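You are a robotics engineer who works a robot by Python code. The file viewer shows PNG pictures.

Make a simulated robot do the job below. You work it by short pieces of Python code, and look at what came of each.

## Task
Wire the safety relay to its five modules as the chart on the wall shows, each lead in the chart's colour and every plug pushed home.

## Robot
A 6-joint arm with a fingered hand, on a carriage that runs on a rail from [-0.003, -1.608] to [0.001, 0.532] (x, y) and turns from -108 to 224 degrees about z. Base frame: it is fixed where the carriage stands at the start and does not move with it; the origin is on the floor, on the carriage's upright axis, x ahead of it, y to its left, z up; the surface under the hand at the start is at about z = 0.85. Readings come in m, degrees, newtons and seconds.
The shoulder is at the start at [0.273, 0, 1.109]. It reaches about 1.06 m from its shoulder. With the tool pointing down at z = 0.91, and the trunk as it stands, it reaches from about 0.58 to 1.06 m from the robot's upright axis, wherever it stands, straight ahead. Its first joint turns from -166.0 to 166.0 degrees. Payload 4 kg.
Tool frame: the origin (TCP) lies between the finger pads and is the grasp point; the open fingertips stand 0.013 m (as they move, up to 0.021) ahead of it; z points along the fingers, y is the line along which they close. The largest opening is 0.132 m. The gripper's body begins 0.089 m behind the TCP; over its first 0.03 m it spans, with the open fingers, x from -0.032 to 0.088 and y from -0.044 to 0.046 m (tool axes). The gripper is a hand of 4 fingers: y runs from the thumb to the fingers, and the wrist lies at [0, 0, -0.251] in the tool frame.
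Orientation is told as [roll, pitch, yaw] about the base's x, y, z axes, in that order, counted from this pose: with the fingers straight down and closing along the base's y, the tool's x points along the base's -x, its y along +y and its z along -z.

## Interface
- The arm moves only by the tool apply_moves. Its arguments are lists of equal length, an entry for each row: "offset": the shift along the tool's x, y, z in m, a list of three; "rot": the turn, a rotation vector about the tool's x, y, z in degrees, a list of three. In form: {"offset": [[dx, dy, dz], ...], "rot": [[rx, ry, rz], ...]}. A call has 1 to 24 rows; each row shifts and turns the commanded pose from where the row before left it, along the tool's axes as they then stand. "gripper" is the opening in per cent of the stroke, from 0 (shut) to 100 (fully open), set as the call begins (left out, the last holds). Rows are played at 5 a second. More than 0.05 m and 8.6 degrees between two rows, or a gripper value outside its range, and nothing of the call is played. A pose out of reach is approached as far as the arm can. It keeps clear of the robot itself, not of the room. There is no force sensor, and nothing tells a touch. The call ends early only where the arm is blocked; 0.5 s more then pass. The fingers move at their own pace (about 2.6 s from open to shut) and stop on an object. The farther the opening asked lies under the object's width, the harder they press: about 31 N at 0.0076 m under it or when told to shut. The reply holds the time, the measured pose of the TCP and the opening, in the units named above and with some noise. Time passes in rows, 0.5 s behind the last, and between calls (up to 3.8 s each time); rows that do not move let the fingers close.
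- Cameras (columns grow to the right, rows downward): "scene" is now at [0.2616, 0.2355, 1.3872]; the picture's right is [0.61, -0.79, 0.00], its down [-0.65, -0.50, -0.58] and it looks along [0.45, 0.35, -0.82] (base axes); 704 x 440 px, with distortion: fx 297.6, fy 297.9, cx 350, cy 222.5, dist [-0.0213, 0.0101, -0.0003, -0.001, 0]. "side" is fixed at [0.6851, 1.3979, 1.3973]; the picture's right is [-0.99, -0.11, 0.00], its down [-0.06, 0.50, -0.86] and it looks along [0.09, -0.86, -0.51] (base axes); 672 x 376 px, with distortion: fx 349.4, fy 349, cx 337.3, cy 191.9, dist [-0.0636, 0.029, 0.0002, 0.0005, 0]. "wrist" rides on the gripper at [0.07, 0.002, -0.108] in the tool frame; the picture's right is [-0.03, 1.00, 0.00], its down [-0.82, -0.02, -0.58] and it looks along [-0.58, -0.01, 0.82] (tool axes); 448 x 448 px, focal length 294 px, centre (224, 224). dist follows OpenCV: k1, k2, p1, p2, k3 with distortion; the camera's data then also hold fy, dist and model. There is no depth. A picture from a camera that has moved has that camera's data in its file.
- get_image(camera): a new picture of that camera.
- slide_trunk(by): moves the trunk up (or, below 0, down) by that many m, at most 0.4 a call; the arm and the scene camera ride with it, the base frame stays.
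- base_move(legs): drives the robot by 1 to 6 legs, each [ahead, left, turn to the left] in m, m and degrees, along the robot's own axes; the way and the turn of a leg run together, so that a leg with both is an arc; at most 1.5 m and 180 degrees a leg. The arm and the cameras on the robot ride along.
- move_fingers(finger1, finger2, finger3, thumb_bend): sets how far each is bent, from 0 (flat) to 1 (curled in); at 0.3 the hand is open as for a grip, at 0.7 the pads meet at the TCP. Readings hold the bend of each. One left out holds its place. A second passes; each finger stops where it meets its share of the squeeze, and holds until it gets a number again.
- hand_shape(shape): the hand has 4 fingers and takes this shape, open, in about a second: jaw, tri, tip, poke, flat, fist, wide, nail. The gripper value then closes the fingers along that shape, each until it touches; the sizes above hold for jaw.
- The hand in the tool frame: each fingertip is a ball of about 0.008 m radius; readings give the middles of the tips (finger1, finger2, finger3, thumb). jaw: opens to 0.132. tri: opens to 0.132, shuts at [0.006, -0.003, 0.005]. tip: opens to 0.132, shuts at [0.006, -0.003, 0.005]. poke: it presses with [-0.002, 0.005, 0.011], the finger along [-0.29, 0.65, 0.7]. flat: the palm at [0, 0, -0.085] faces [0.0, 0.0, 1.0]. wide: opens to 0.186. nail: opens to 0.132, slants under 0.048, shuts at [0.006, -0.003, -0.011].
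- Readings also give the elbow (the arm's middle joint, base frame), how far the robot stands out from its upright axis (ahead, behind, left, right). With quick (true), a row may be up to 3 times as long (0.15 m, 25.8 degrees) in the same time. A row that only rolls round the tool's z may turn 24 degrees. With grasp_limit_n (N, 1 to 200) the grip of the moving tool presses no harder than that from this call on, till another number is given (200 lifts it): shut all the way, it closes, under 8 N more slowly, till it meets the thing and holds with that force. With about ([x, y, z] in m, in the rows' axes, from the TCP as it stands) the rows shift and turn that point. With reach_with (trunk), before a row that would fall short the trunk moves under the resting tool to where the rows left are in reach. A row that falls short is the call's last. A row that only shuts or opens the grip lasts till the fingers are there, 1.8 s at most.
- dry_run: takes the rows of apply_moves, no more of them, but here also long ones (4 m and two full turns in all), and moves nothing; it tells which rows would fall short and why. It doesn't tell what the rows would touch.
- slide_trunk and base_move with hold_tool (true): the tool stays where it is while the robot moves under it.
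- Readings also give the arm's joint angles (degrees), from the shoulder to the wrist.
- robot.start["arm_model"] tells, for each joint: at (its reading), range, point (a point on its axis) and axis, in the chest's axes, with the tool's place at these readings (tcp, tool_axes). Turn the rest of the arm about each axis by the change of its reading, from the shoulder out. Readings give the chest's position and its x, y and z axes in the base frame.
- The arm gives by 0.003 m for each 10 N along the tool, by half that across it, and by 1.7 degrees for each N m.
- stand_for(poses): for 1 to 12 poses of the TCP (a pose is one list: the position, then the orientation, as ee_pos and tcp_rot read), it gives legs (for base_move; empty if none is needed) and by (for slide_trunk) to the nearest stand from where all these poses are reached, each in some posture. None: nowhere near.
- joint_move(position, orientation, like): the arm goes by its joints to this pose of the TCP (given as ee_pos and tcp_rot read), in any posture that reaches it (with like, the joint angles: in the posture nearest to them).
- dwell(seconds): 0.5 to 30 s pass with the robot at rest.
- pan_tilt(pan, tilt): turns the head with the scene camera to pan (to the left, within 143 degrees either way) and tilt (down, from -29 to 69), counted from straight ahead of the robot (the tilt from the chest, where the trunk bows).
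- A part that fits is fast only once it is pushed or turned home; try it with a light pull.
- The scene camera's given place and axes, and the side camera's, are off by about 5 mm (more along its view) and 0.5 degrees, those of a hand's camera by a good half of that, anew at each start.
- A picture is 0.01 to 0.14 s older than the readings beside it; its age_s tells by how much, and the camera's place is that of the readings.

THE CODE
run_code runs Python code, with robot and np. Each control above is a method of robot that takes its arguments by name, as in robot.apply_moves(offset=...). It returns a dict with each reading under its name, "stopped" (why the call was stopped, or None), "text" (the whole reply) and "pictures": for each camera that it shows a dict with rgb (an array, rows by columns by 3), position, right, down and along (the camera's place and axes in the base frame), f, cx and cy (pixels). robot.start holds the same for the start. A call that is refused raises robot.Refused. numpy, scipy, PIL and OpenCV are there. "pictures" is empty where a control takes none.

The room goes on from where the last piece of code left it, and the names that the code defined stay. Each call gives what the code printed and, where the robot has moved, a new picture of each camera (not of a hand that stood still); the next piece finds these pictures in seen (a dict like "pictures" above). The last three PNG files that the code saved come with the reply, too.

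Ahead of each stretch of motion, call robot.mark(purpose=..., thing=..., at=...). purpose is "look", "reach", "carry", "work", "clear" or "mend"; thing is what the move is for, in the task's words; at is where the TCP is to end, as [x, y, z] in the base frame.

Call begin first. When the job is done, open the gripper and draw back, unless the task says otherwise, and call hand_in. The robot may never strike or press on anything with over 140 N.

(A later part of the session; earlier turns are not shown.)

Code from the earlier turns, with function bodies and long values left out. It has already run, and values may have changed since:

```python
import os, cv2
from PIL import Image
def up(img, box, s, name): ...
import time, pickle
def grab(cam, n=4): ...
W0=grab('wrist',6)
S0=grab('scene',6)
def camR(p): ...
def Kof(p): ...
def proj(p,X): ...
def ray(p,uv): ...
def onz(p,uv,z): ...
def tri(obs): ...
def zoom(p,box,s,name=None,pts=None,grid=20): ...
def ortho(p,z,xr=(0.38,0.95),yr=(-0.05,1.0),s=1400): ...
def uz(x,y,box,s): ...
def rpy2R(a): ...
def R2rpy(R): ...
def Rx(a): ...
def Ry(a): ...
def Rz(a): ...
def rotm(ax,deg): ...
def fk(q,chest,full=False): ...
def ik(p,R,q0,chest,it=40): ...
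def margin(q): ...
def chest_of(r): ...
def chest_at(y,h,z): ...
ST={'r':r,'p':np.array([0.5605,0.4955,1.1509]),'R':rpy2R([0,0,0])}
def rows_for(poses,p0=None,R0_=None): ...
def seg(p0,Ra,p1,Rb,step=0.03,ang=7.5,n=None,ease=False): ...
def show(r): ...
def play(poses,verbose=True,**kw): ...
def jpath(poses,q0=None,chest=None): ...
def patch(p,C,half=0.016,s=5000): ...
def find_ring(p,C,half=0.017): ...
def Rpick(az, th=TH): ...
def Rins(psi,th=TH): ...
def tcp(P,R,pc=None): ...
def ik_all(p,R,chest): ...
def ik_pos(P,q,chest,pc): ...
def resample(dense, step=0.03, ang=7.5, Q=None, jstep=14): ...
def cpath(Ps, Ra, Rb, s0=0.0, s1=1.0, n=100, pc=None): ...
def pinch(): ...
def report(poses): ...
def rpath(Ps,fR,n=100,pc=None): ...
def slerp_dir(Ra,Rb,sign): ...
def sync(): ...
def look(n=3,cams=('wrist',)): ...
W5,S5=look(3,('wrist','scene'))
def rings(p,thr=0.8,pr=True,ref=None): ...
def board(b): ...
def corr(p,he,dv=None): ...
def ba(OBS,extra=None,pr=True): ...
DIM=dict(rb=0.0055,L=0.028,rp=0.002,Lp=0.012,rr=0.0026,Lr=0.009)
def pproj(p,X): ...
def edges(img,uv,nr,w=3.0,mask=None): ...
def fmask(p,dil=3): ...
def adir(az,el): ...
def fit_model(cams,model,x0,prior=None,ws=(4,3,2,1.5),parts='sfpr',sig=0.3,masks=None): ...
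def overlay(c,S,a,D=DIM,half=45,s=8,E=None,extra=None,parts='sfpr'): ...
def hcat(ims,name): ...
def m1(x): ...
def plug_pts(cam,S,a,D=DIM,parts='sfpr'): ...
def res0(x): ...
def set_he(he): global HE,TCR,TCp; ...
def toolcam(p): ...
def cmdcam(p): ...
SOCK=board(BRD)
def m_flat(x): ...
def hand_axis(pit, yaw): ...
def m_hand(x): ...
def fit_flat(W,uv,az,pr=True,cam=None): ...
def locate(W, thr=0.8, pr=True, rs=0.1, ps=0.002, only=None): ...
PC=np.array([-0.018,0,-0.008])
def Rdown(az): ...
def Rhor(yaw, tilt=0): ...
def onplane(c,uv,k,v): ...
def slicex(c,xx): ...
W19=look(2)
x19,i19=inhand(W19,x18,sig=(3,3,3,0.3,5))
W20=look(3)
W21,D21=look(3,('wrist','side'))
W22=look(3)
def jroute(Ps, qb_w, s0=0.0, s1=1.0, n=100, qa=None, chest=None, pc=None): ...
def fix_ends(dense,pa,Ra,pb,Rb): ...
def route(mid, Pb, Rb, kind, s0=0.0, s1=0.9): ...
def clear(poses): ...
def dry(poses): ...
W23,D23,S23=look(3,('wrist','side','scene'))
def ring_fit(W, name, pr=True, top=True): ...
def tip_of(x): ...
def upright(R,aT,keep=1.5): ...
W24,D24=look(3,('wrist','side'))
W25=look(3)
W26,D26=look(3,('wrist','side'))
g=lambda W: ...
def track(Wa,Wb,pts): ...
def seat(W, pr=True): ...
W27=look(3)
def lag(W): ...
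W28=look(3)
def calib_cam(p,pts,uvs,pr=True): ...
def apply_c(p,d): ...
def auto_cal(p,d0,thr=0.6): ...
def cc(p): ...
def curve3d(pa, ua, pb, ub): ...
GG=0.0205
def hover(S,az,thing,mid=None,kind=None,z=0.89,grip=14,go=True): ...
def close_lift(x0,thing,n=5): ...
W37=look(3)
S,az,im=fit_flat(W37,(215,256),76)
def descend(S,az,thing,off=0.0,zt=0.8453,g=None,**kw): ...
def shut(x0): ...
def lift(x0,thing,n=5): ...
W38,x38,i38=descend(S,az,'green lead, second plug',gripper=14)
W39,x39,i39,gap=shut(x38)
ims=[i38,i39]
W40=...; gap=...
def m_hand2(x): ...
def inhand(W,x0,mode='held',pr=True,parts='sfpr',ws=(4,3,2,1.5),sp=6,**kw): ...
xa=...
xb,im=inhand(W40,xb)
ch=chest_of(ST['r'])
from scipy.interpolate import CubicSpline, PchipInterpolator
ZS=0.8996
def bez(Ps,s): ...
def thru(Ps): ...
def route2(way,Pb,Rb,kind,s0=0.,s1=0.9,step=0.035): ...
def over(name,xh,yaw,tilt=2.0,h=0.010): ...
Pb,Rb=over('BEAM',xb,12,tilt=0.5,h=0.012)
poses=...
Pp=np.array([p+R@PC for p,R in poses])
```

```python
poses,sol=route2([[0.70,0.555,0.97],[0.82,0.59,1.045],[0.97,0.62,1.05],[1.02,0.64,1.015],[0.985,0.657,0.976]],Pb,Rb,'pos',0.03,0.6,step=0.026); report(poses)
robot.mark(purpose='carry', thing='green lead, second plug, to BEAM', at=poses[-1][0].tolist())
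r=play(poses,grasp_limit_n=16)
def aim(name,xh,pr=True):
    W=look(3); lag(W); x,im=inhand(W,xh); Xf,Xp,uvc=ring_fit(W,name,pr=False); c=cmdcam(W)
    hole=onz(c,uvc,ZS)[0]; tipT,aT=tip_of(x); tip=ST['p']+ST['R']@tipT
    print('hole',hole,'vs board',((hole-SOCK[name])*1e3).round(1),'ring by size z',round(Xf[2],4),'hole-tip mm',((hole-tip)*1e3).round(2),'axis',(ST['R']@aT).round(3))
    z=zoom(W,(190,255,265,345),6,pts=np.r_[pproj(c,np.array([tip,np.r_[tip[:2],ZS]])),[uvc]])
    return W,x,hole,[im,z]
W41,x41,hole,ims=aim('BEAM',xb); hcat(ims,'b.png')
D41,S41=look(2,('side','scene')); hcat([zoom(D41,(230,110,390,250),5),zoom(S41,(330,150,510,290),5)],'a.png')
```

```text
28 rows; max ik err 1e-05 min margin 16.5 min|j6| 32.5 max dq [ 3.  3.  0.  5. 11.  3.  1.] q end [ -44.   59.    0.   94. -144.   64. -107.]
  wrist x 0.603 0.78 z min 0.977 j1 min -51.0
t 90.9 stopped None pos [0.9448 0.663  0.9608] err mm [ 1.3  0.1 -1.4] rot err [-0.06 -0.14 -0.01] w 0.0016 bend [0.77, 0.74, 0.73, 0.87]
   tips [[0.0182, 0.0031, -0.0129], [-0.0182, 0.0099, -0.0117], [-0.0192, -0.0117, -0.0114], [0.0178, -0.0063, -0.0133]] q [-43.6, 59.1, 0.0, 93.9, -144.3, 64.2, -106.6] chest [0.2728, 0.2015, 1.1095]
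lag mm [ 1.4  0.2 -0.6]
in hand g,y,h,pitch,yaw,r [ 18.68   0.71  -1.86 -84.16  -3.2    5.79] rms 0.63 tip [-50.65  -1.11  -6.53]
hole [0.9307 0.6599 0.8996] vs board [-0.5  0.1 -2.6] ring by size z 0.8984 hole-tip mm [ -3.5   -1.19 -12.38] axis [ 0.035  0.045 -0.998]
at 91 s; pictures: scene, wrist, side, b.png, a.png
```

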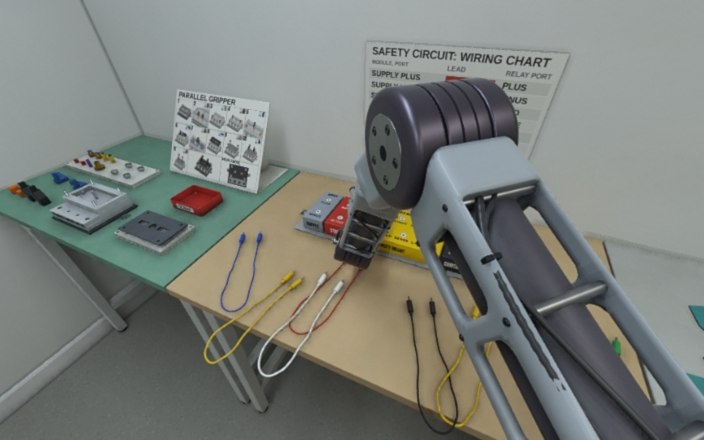

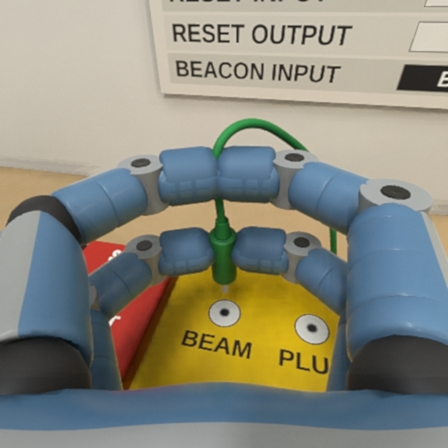

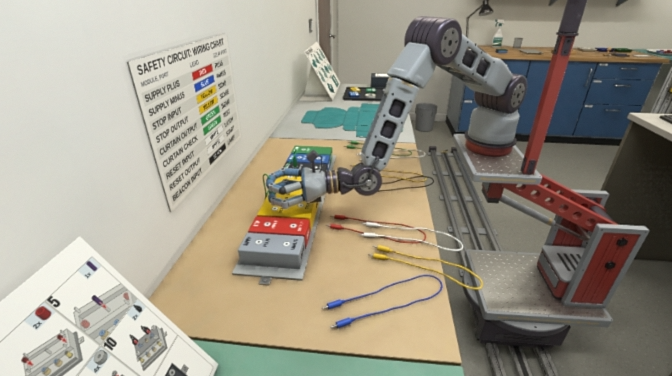

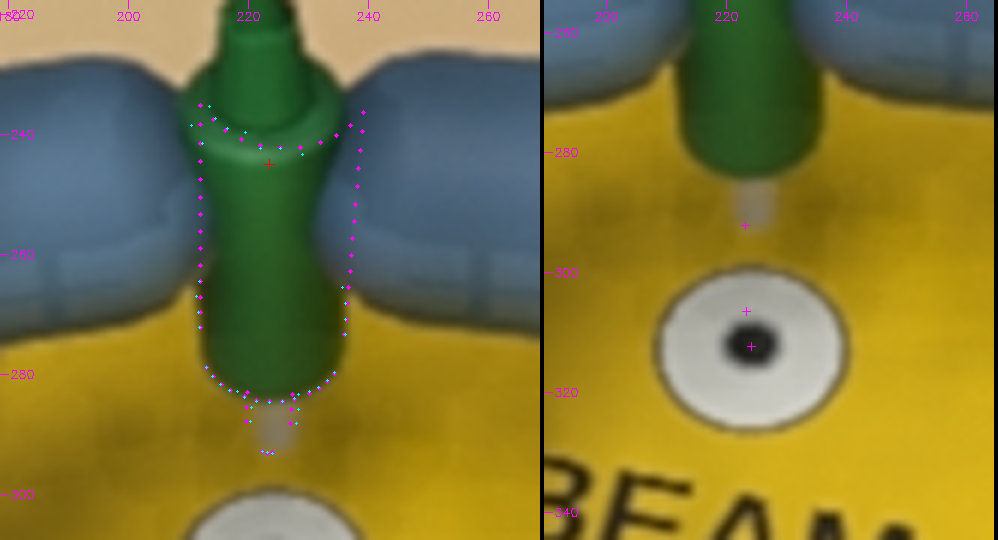

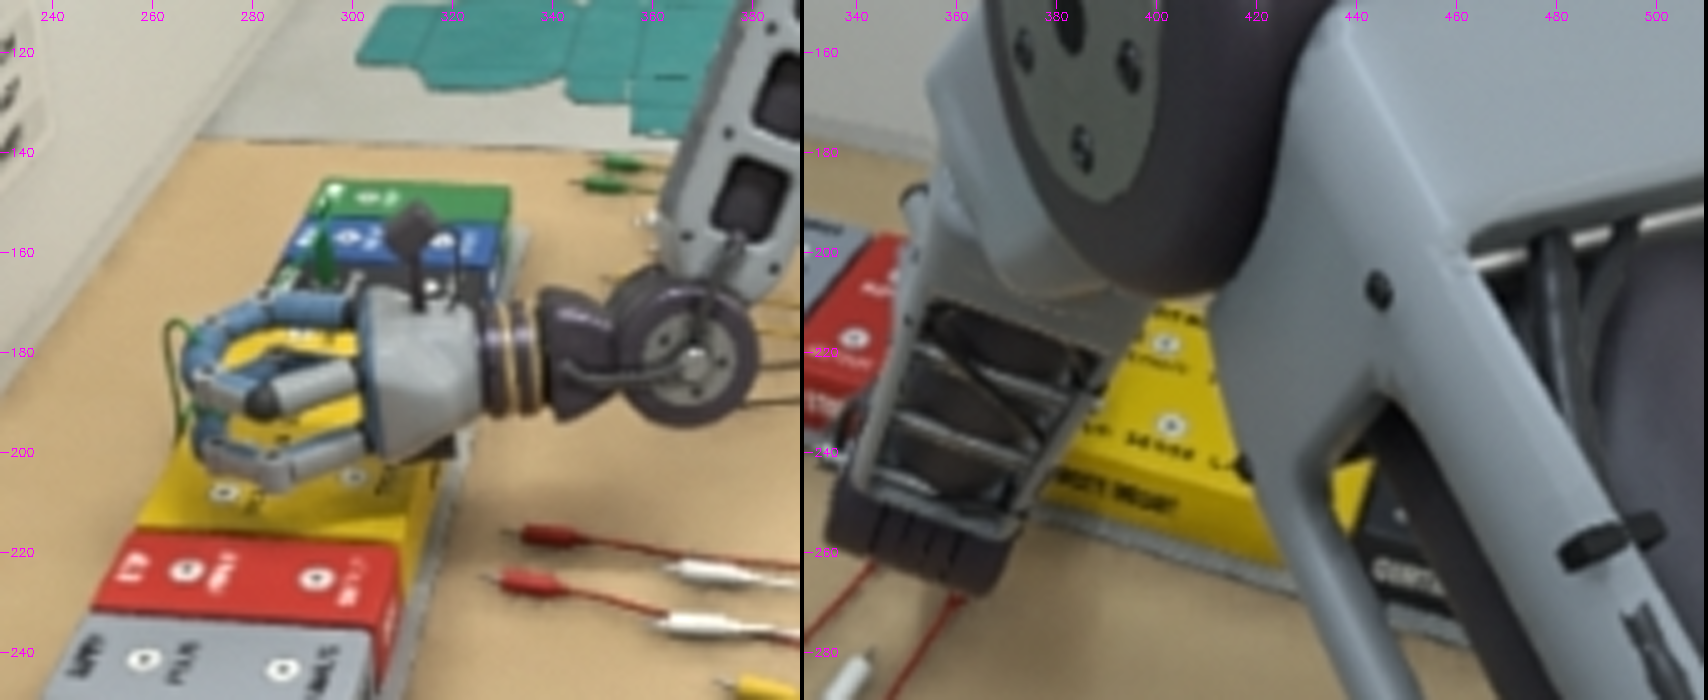

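```python
_pp=plug_pts
def plug_pts(cam,S,a,D=DIM,parts='sfprb'):
    v=cam['position']-S; vp=v-a*(v@a); d=np.linalg.norm(vp); e1=vp/d; e2=np.cross(a,e1); P=[];T=[];K=[]
    def side(r0,r1,s0,s1,n,k):
        for sg in (1,-1):
            for s,r in zip(np.linspace(s0,s1,n),np.linspace(r0,r1,n)):
                c=r/d; P.append(S+a*s+r*(c*e1+sg*np.sqrt(1-c*c)*e2)); T.append(a); K.append(k)
    def arc(r,s,angs,k):
        for t in np.radians(angs): P.append(S+a*s+r*(np.cos(t)*e1+np.sin(t)*e2)); T.append(-np.sin(t)*e1+np.cos(t)*e2); K.append(k)
    if 's' in parts: side(D['rb'],D['rb'],-D['L']+0.0015,-0.002,14,'s')
    if 'f' in parts: arc(D['rb'],0,[-62,-52,-42,-33,-20,-10,0,10,20,33,42,52,62],'f')
    if 'r' in parts: arc(D['rb'],-D['L'],np.linspace(-45,45,5),'r')
    if 'b' in parts:
        arc(D['rb']-0.0002,-D['L'],[108,118,128,136,-108,-118,-128,-136],'b')
        side(D['rb']-0.0028,D['rb']-0.0032,-D['L']-0.0062,-D['L']-0.0085,3,'c')
    if 'p' in parts:
        side(D['rp'],D['rp'],0.0075,D['Lp']-0.003,3,'p')
        u=(S+a*D['Lp'])-cam['position']; u/=np.linalg.norm(u); n=a-u*(a@u); n/=np.linalg.norm(n); rt=0.0012
        for t in (-0.35,0,0.35): P.append(S+a*(D['Lp']-rt)+rt*(np.cos(t)*n+np.sin(t)*e2)); T.append(-np.sin(t)*n+np.cos(t)*e2); K.append('t')
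    P=np.array(P);T=np.array(T); uv=pproj(cam,P); t=pproj(cam,P+1e-4*T)-uv; t/=np.linalg.norm(t,axis=1,keepdims=True)
    return uv,np.c_[-t[:,1],t[:,0]],np.array(K),P
def gradmaps(img,sg=0.8):
    f=np.sqrt(img.astype(np.float32))*16; f=cv2.GaussianBlur(f,(0,0),sg)
    return cv2.Sobel(f,cv2.CV_32F,1,0,ksize=3)/8,cv2.Sobel(f,cv2.CV_32F,0,1,ksize=3)/8
def escore(G,uv,nr,mask=None):
    u,v=uv[:,0].astype(np.float32)[None],uv[:,1].astype(np.float32)[None]
    gx=cv2.remap(G[0],u,v,cv2.INTER_LINEAR)[0]; gy=cv2.remap(G[1],u,v,cv2.INTER_LINEAR)[0]
    m=np.linalg.norm(gx*nr[:,:1]+gy*nr[:,1:],axis=1); t=np.linalg.norm(-gx*nr[:,1:]+gy*nr[:,:1],axis=1)
    s=np.sqrt(np.clip(m-0.7*t,0,30))
    if mask is not None: s=np.where(mask[np.clip(uv[:,1].round().astype(int),0,447),np.clip(uv[:,0].round().astype(int),0,447)],1.5,s)
    return s.mean()
def global_fit(c,model,x0,span,parts,mask,n=1500,seed=0):
    G=gradmaps(c['rgb']); rng=np.random.default_rng(seed); x0=np.array(x0,float); span=np.array(span,float)
    def f(x):
        uv,nr,K,_=plug_pts(c,*model(x),parts=parts); return escore(G,uv,nr,mask)-0.06*np.sum(((x-x0)/np.where(span>0,span,1))**2)
    Xs=x0+span*rng.uniform(-1,1,(n//2,len(x0))); Xs[0]=x0; F=np.array([f(x) for x in Xs])
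    for k in (0.25,0.12,0.05):
        top=Xs[np.argsort(-F)[:8]]; Xn=top[rng.integers(0,8,n//6)]+k*span*rng.normal(size=(n//6,len(x0))); Xs=np.r_[Xs,Xn]; F=np.r_[F,[f(x) for x in Xn]]
    return Xs[F.argmax()],F.max()
def handmask(W):
    # where the fingers' pads lie in the picture while they pinch (geometry, not colour)
    m=np.zeros((448,448),np.uint8); c=toolcam(W)
    for t in W['st']['fingertips']:
        t=np.array(t); sg=np.sign(t[1]) if abs(t[1])>0.003 else 1
        for k in np.linspace(0,1,6):
            q=t+k*np.array([0,sg*0.02,-0.009]); u=pproj(c,q[None])[0]; dep=((q-c['position'])@c['R'])[2]
            cv2.ellipse(m,(int(round(u[0])),int(round(u[1]))),(int(294*0.0088/dep),int(294*0.0098/dep)),0,0,360,1,-1)
    return m>0
def inhand(W,x0,mode='held',pr=True,parts='sfprb',sp=6,span=None,**kw):
    c=toolcam(W); x0=np.r_[np.array(x0,float)[:5],5.85]; mask=handmask(W)
    xs,sc=global_fit(c,m_hand2,x0,span or ([2.5,2.5,0,3,4,0] if mode=='table' else [2.5,1.5,0,7,5,0]),parts,mask)
    if mode=='table': prior=lambda y:np.r_[(m_hand(y)[0][2]+0.0093)/0.00005,(y[3]+90)/2,(y[5]-5.85)/0.2,(y[0]-x0[0])/4]
    else: prior=lambda y:np.r_[(y[2]-x0[2])/0.05,(y[3]-x0[3])/sp,(y[5]-5.85)/0.2,(y[0]-x0[0])/1.5,(y[4]-x0[4])/6]
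    x,sd,rms,E=fit_model([c],m_hand2,xs,prior=prior,parts=parts,ws=(1.5,1.25),masks=[mask]); S,a,D=m_hand2(x)
    if pr: print('in hand g,y,h,pitch,yaw,r',x.round(2),'rms',round(rms,2),'score',round(sc,2),'tip',((S+a*DIM['Lp'])*1e3).round(2))
    return x,overlay(c,S,a,D,E=E[0],half=48,s=6,extra=PC,parts=parts)
t=time.time()
xa,ia=inhand(W19,x19,'table'); xa,ia2=inhand(W24,xa); xb,ib=inhand(W38,x38,'table'); xb,_=inhand(W40,xb); x41,ib2=inhand(W41,xb); print(time.time()-t)
hcat([ia,ia2,ib2],'a.png')
```

```text
in hand g,y,h,pitch,yaw,r [ 18.97   0.33  -1.28 -90.05   0.07   5.73] rms 0.36 score 3.38 tip [-50.97   0.37  -9.31]
in hand g,y,h,pitch,yaw,r [ 19.18  -0.3   -1.28 -88.84   1.43   5.84] rms 0.46 score 2.81 tip [-51.19   0.53  -8.61]
in hand g,y,h,pitch,yaw,r [ 19.54   0.18  -1.98 -87.98   0.34   5.9 ] rms 0.31 score 4.03 tip [-51.59   0.38  -8.8 ]
in hand g,y,h,pitch,yaw,r [ 19.36   0.07  -1.98 -86.92  -1.04   5.68] rms 0.33 score 3.73 tip [-51.42  -0.54  -8.18]
in hand g,y,h,pitch,yaw,r [ 19.19  -0.28  -1.98 -82.41  -0.01   5.79] rms 0.21 score 3.44 tip [-51.16  -0.29  -5.58]
10.082602500915527
at 91 s; pictures: a.png
```

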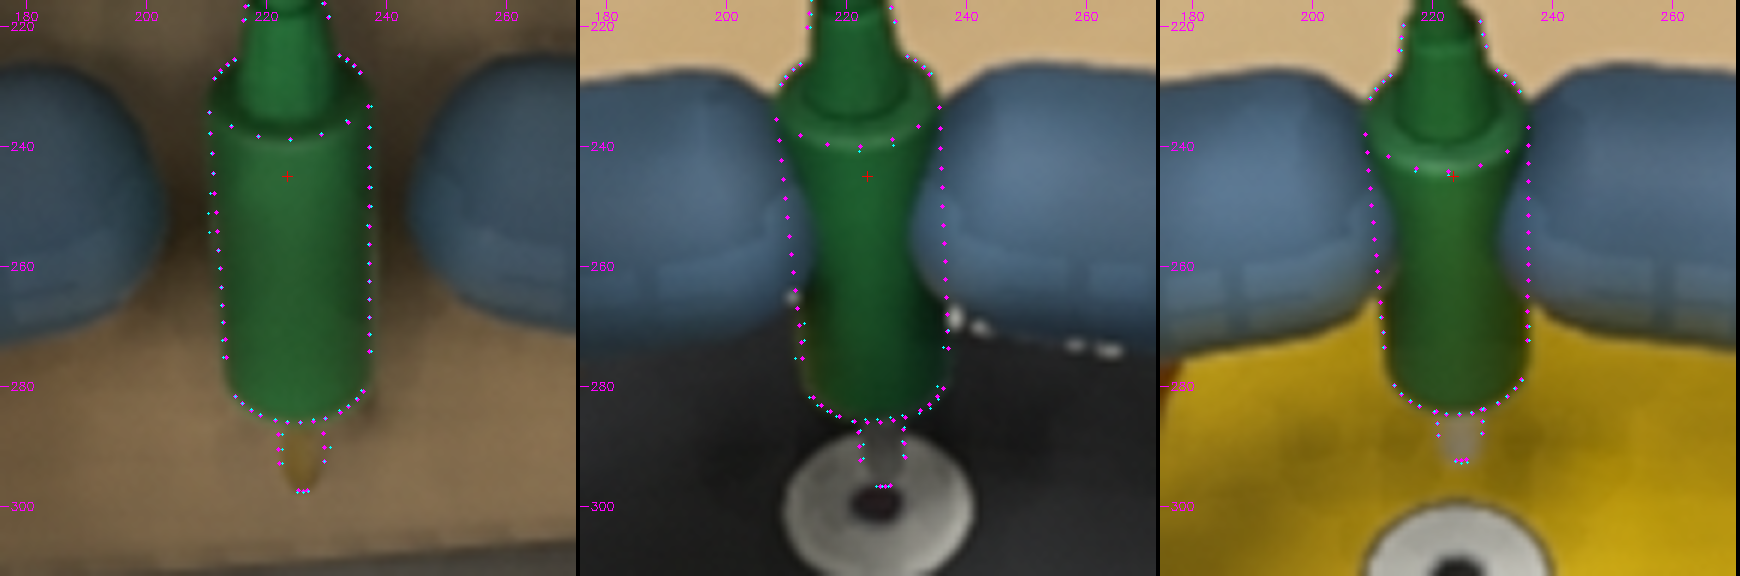

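```python
def near(name,xh,hole,thing,h=0.0025,keep=0.3):
    tipT,aT=tip_of(xh); Rn=upright(ST['R'],aT,keep); tip0=ST['p']+ST['R']@tipT; tgt=np.r_[hole[:2],ZS+h]
    poses=resample(cpath([tip0,np.r_[tgt[:2],tip0[2]-0.002],tgt],ST['R'],Rn,0,0.7,pc=tipT),step=0.008,ang=4)
    robot.mark(purpose='carry', thing=thing, at=poses[-1][0].tolist()); play(poses)
    return aim(name,xh)
W42,x42,hole,ims=near('BEAM',x41,hole,'green lead, second plug, to BEAM'); hcat(ims,'b.png')
```

```text
t 91.8 stopped None pos [0.9442 0.6615 0.9531] err mm [ 1.2 -0.7  1.1] rot err [-0.03  0.11  0.02] w 0.0016 bend [0.77, 0.74, 0.73, 0.87]
   tips [[0.0182, 0.0031, -0.0129], [-0.0182, 0.0099, -0.0117], [-0.0192, -0.0117, -0.0114], [0.0178, -0.0063, -0.0133]] q [-43.4, 57.7, 0.0, 94.5, -142.8, 58.9, -106.5] chest [0.2728, 0.2015, 1.1096]
lag mm [ 1.1 -0.8  1.1]
in hand g,y,h,pitch,yaw,r [ 19.15  -0.28  -1.98 -82.58   0.07   5.77] rms 0.33 score 2.98 tip [-51.13  -0.23  -5.68]
hole [0.9309 0.6611 0.8996] vs board [-0.2  1.3 -2.6] ring by size z 0.8976 hole-tip mm [ 0.35  1.25 -2.55] axis [-0.008 -0.003 -1.   ]
at 92 s; pictures: scene, wrist, side, b.png
```

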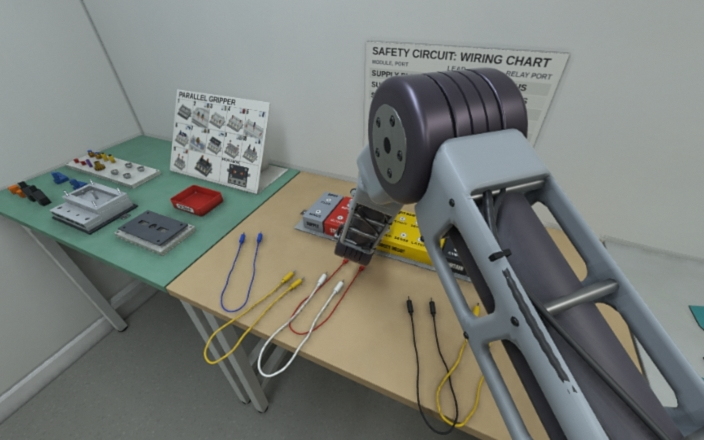

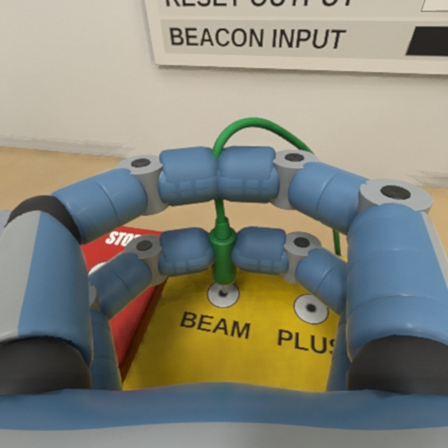

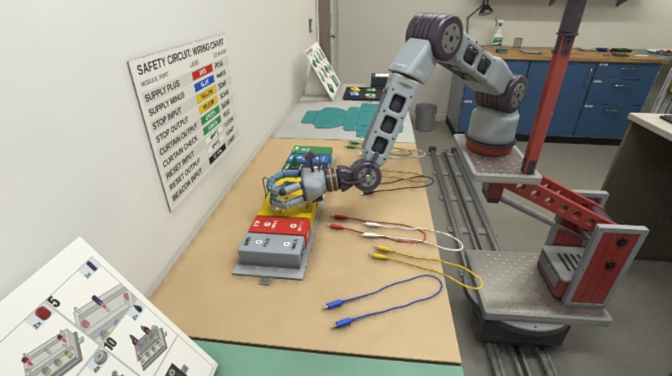

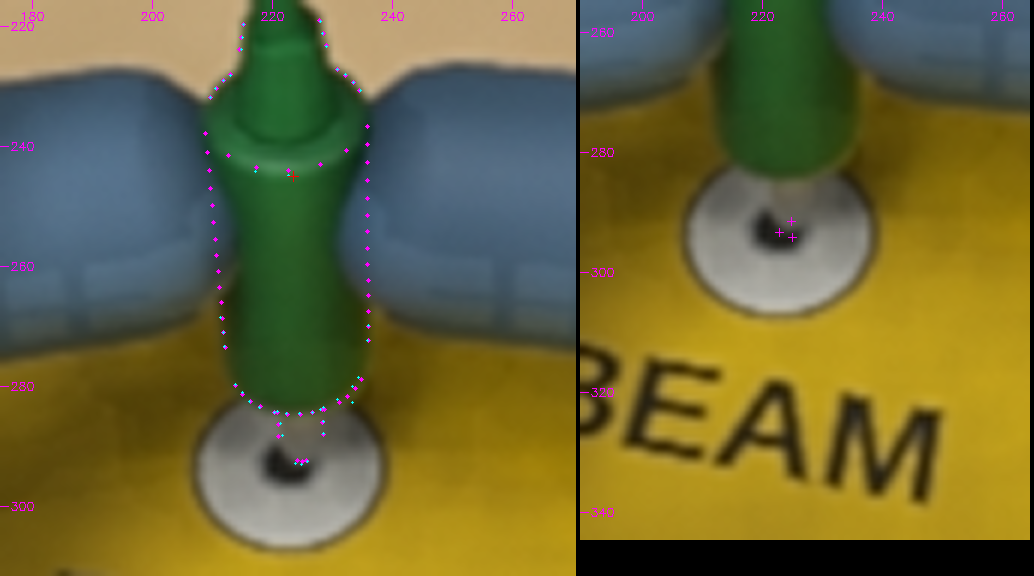

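```python
def ring_gap(W,name,xh):
    x,im=inhand(W,xh,parts='sfrb'); c=toolcam(W); S_,a_=m_hand(x); P,R=W['cmd']
    # the ring's near half, concentric with the plug's axis: search its distance from the shoulder
    up=R.T@np.array([0,0,1.]); e1=c['position']-S_; e1-=up*(e1@up); e1/=np.linalg.norm(e1); e2=np.cross(up,e1)
    th=np.radians(np.linspace(-75,75,21)); U=np.outer(np.cos(th),e1)+np.outer(np.sin(th),e2); G=gradmaps(c['rgb'],0.6); best=[]
    for gap in np.arange(-0.0004,0.019,0.0002):
        sc=[]
        for dy in (-0.0012,-0.0006,0,0.0006,0.0012):
            uv=pproj(c,S_+a_*gap+e2*dy+0.00825*U); tt=np.gradient(uv,axis=0); nr=np.c_[-tt[:,1],tt[:,0]]; nr/=np.linalg.norm(nr,axis=1,keepdims=True)
            u,v=uv[:,0].astype(np.float32)[None],uv[:,1].astype(np.float32)[None]
            gx=cv2.remap(G[0],u,v,cv2.INTER_LINEAR)[0]; gy=cv2.remap(G[1],u,v,cv2.INTER_LINEAR)[0]
            m=(gx*nr[:,:1]+gy*nr[:,1:]); sc.append((np.linalg.norm(m.mean(0)),dy))
        best.append((max(sc)[0],gap,max(sc)[1]))
    s,gap,dy=max(best); print('gap shoulder-ring mm',round(gap*1e3,1),'side',dy*1e3,'score',round(s,1))
    return x,gap,[im,zoom(W,(195,250,260,325),7,pts=pproj(c,S_+a_*gap+e2*dy+0.00825*U[::4]))]
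def enter(name,xh,hole,thing,gain=0.75,depth=0.006):
    tipT,aT=tip_of(xh); d=hole-(ST['p']+ST['R']@tipT); p1=ST['p']+np.r_[gain*d[:2],0]; D=d[2]-depth
    poses=[(p1+[0,0,D*k],ST['R']) for k in (0.05,0.25,0.45,0.7,1.0)]
    robot.mark(purpose='work', thing=thing, at=poses[-1][0].tolist()); play(poses)
    W=look(2); lg=lag(W); x,gap,ims=ring_gap(W,name,xh); return W,x,gap,lg,ims
def press(name,xh,gap,lg,thing,extra=0.0048,pull=0.0016):
    p1=ST['p'].copy(); seatz=-gap+max(lg[2]*1e-3,0)*0.7; D=seatz-extra; n=int(np.ceil(-D/0.0028))
    poses=[(p1+[0,0,D*i/n],ST['R']) for i in range(1,n+1)]+[(p1+[0,0,D],ST['R'])]*2
    robot.mark(purpose='work', thing=thing, at=poses[-1][0].tolist()); play(poses,grasp_limit_n=28)
    W=look(2); lg=lag(W); x,gap,ims=ring_gap(W,name,xh); return W,x,gap,lg,ims
def tug(name,xh,lg,thing,pull=0.0017):
    p1=ST['p'].copy(); D=lg[2]*1e-3+pull
    poses=[(p1+[0,0,D*0.6],ST['R']),(p1+[0,0,D],ST['R'])]
    robot.mark(purpose='work', thing=thing+', light pull', at=poses[-1][0].tolist()); play(poses)
    W=look(3); lg=lag(W); x,gap,ims=ring_gap(W,name,xh); return W,x,gap,lg,ims
for W in (W25,W26,W28): ring_gap(W,'cur_out',xa)
TH_='green plug into BEAM'
W43,x43,gap,lg,ims=enter('BEAM',x42,hole,TH_); hcat(ims,'a.png')
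if gap<0.0115 and lg[2]<2.2 and abs(x43[3]-x42[3])<4:
    W44,x44,gap,lg,ims=press('BEAM',x43,gap,lg,TH_); hcat(ims,'b.png')
    if gap<0.001:
        W45,x45,gap,lg,ims=tug('BEAM',x44,lg,TH_); hcat(ims,'c.png')
```

```text
in hand g,y,h,pitch,yaw,r [ 18.92  -0.25  -1.28 -86.94   2.     5.88] rms 0.34 score 3.15 tip [-50.93   0.89  -7.52]
gap shoulder-ring mm 11.8 side 0.6 score 52.8
in hand g,y,h,pitch,yaw,r [ 18.42  -0.32  -1.28 -87.43   1.73   5.87] rms 0.29 score 3.29 tip [-50.43   0.66  -7.83]
gap shoulder-ring mm 4.8 side 0.6 score 45.0
in hand g,y,h,pitch,yaw,r [ 19.52   0.27  -1.28 -86.5    1.32   5.88] rms 0.34 score 3.39 tip [-51.53   1.04  -7.23]
gap shoulder-ring mm 0.2 side 0.0 score 44.4
t 93.3 stopped None pos [0.944 0.661 0.946] err mm [ 0.7 -2.2  2.5] rot err [0.08 0.13 0.11] w 0.0016 bend [0.77, 0.74, 0.73, 0.87]
   tips [[0.0182, 0.0031, -0.0129], [-0.0182, 0.0099, -0.0117], [-0.0192, -0.0117, -0.0114], [0.0178, -0.0063, -0.0133]] q [-43.4, 58.7, 0.0, 94.0, -142.9, 59.3, -106.1] chest [0.2726, 0.2015, 1.1096]
lag mm [ 0.9 -1.9  2.1]
in hand g,y,h,pitch,yaw,r [ 18.89  -0.37  -1.98 -81.82  -0.81   5.78] rms 0.23 score 3.23 tip [-50.84  -0.84  -5.29]
gap shoulder-ring mm 9.4 side 0.0 score 34.5
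t 94.8 stopped None pos [0.9449 0.6609 0.9359] err mm [ 1.6 -2.3  5.1] rot err [0.14 0.04 0.01] w 0.0004 bend [0.77, 0.74, 0.74, 0.87]
   tips [[0.0182, 0.0031, -0.0129], [-0.0182, 0.0099, -0.0117], [-0.0192, -0.0117, -0.0114], [0.0183, -0.0045, -0.0137]] q [-43.4, 59.9, 0.0, 93.4, -143.2, 60.0, -105.6] chest [0.2725, 0.2014, 1.1097]
lag mm [ 1.4 -2.   5.7]
in hand g,y,h,pitch,yaw,r [ 19.22  -0.23  -1.99 -82.71  -0.56   5.82] rms 0.26 score 3.49 tip [-51.2   -0.55  -5.76]
gap shoulder-ring mm -0.4 side 0.0 score 29.4
t 95.4 stopped None pos [0.9449 0.661  0.9363] err mm [ 1.6 -2.2 -1.8] rot err [-0.02  0.21  0.02] w 0.0003 bend [0.77, 0.74, 0.74, 0.87]
   tips [[0.0182, 0.0031, -0.0129], [-0.0182, 0.0099, -0.0117], [-0.0192, -0.0117, -0.0114], [0.0183, -0.0045, -0.0137]] q [-43.4, 59.6, 0.0, 93.5, -143.1, 59.6, -105.9] chest [0.2728, 0.2016, 1.1095]
lag mm [ 1.5 -1.5 -1.6]
in hand g,y,h,pitch,yaw,r [ 19.5   -0.24  -1.99 -82.51  -0.58   5.81] rms 0.25 score 3.49 tip [-51.47  -0.58  -5.61]
gap shoulder-ring mm -0.4 side 0.0 score 29.4
at 95 s; pictures: scene, wrist, side, a.png, b.png, c.png
```

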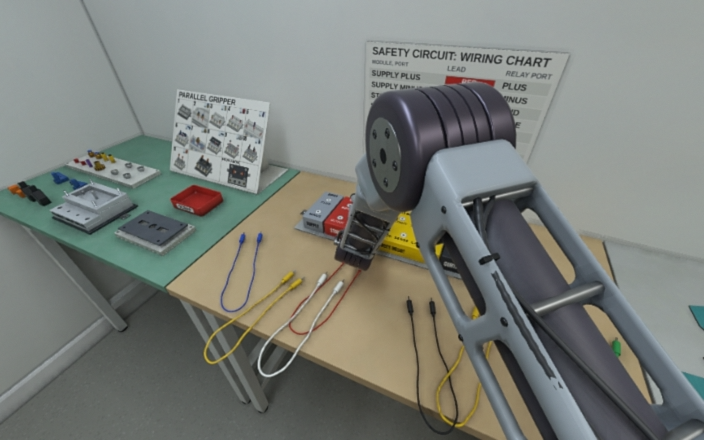

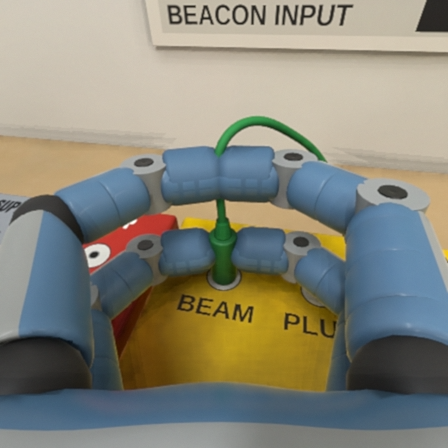

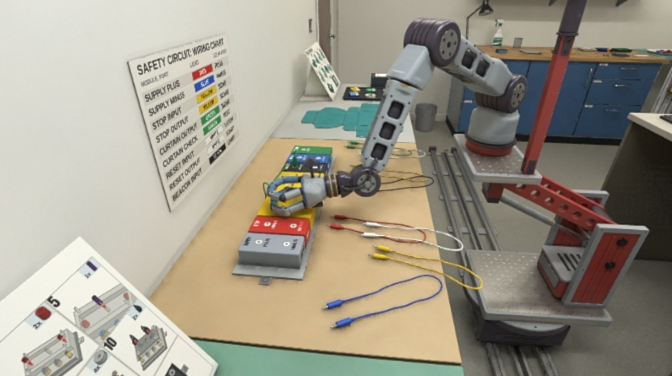

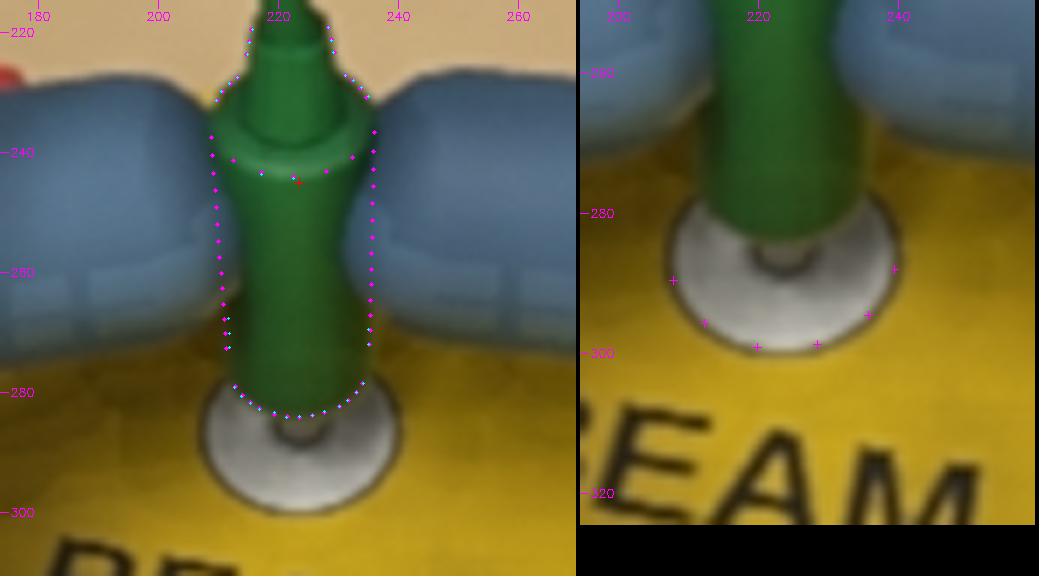

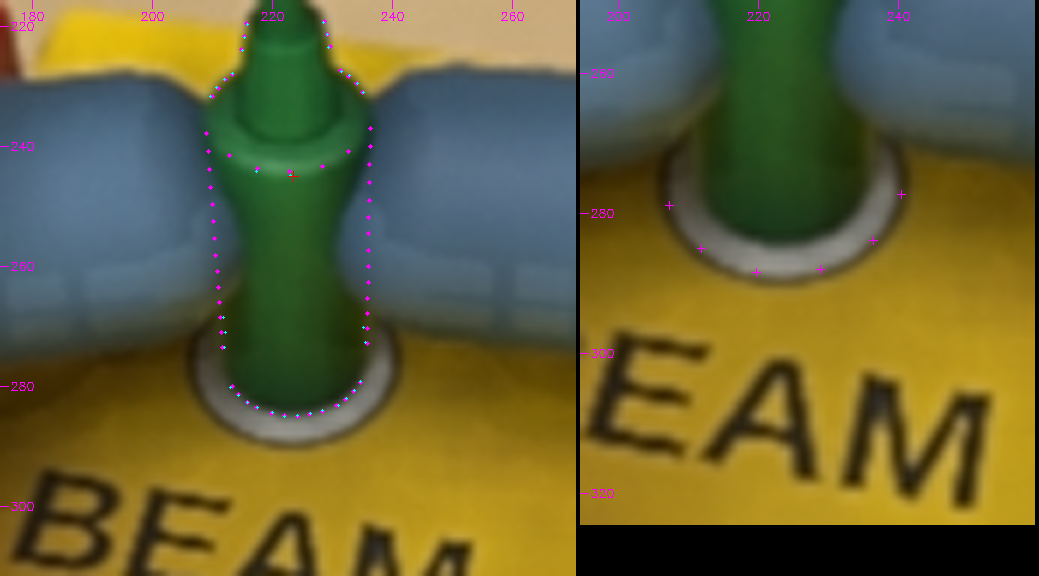

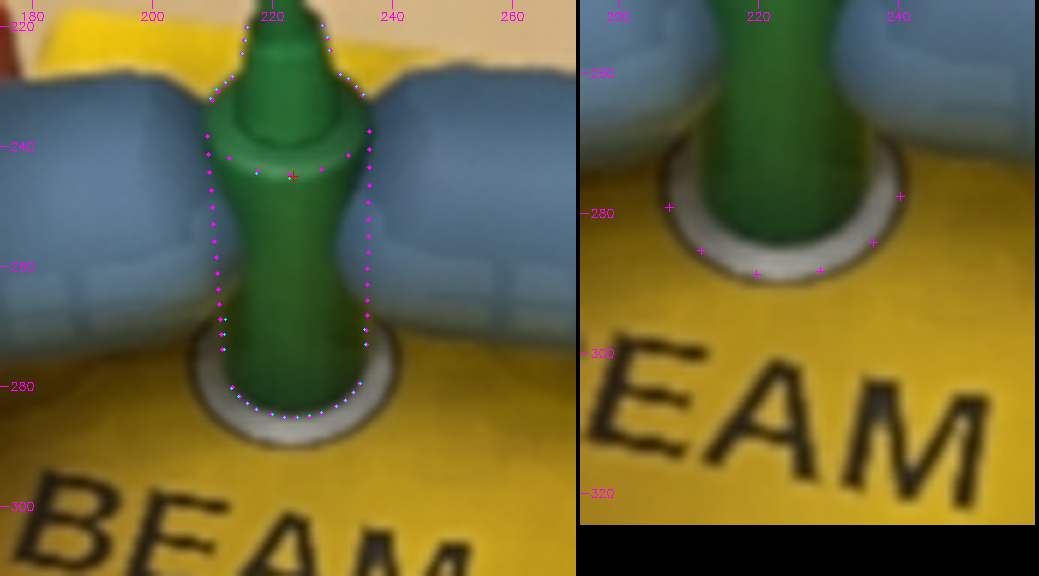

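```python
def release(thing,lg,back=0.05,up=0.035,grip=17,side=0.0):
    p1=ST['p']+[0,0,min(lg[2]*1e-3,0)]; R=ST['R']; zb=-R[:,2].copy(); zb[2]=0; zb/=np.linalg.norm(zb); sd=np.array([zb[1],-zb[0],0])*side
    robot.mark(purpose='clear', thing=thing, at=(p1+back*zb+sd+[0,0,up]).tolist())
    poses=[(p1,R)]*3+[(p1+0.006*zb+[0,0,0.001],R),(p1+0.018*zb+[0,0,0.004],R),(p1+(0.018+back)/2*zb+0.3*sd+[0,0,0.45*up],R),(p1+back*zb+sd+[0,0,up],R)]
    play(poses,gripper=grip)
    W,D,S=look(2,('wrist','side','scene')); hcat([zoom(D,(200,100,400,290),4),zoom(W,(0,0,448,448),1.7,grid=50)],'a.png'); return W,D,S
W46,D46,S46=release('green plug in BEAM',lg)
```

```text
t 97.5 stopped None pos [0.8935 0.6518 0.9711] err mm [-0.9 -0.9 -0.4] rot err [-0.04  0.11  0.02] w 0.023 bend [0.68, 0.68, 0.69, 0.53]
   tips [[0.0178, 0.0196, -0.0106], [-0.0183, 0.0207, -0.0104], [-0.0181, -0.0186, -0.0106], [0.0191, -0.0186, -0.011]] q [-46.3, 52.6, 0.0, 103.6, -141.0, 62.8, -104.8] chest [0.2728, 0.2015, 1.1095]
at 97 s; pictures: scene, wrist, side, a.png
```

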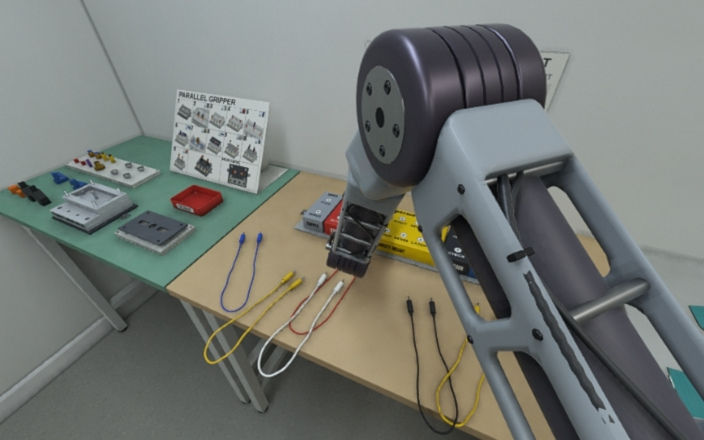

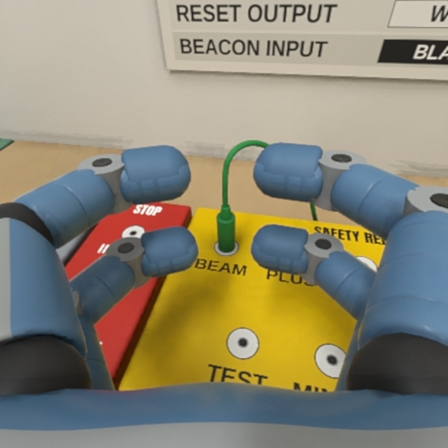

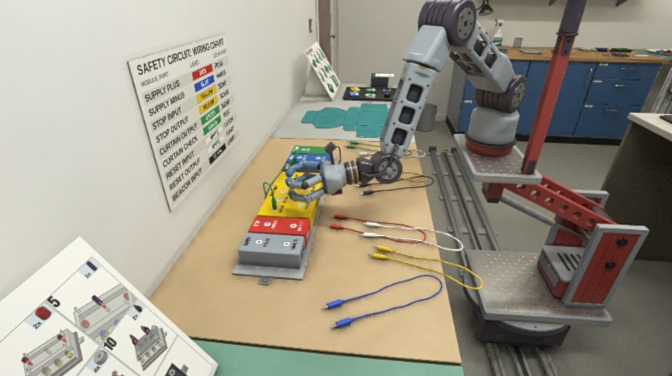

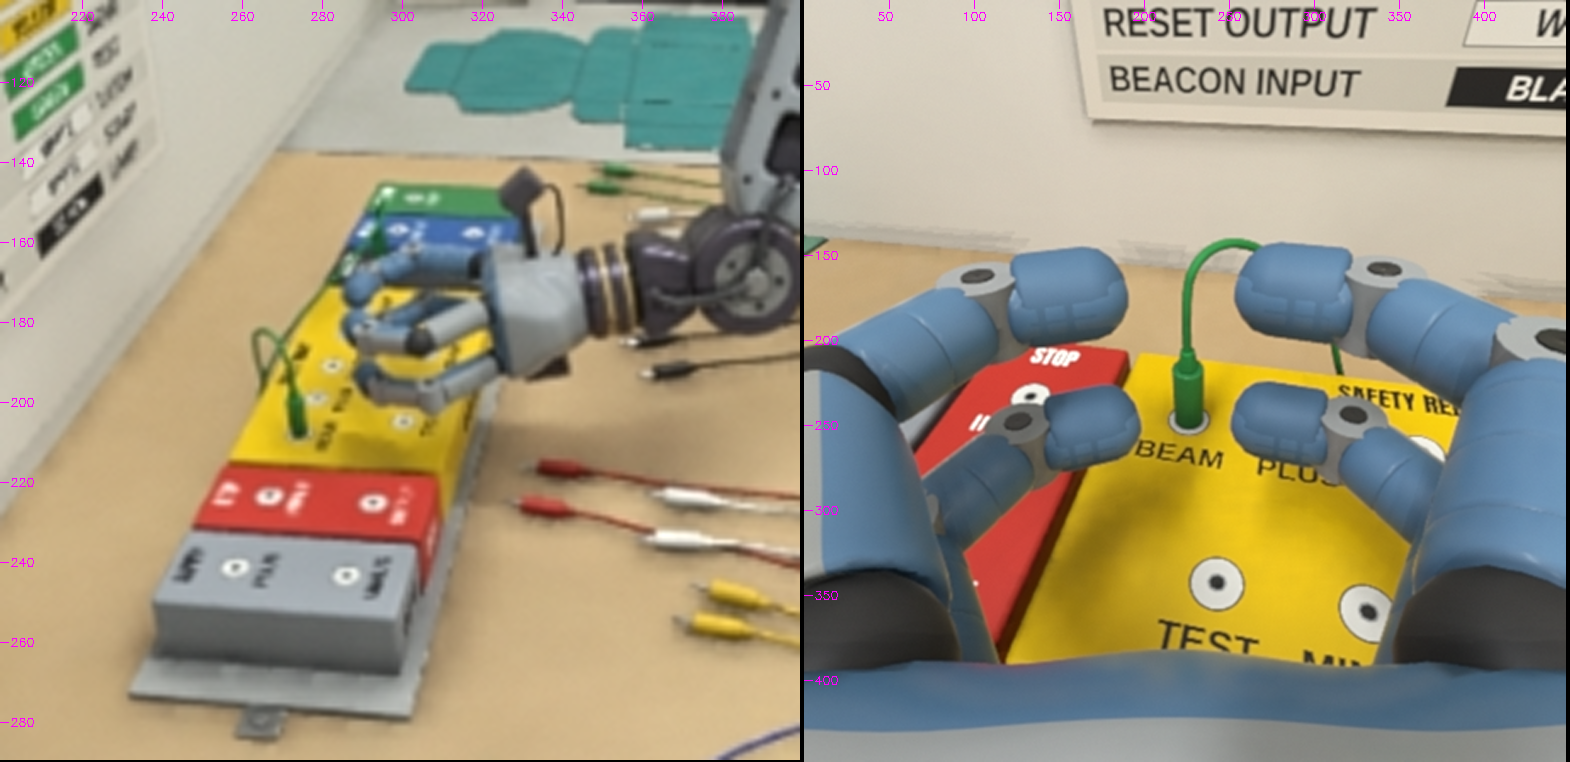

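```python
a=zoom(W0,(70,0,160,130),6); b=zoom(W0,(320,30,410,150),6)
hcat([a,b],'a.png')
hcat([zoom(S0,(350,220,420,290),9),zoom(S0,(450,255,530,355),8)],'b.png')
Image.fromarray(ortho(cc(S5),0.853,xr=(0.4,0.85),yr=(0.0,1.0),s=1600)).save('c.png')
```

```text
at 97 s; pictures: a.png, b.png, c.png
```

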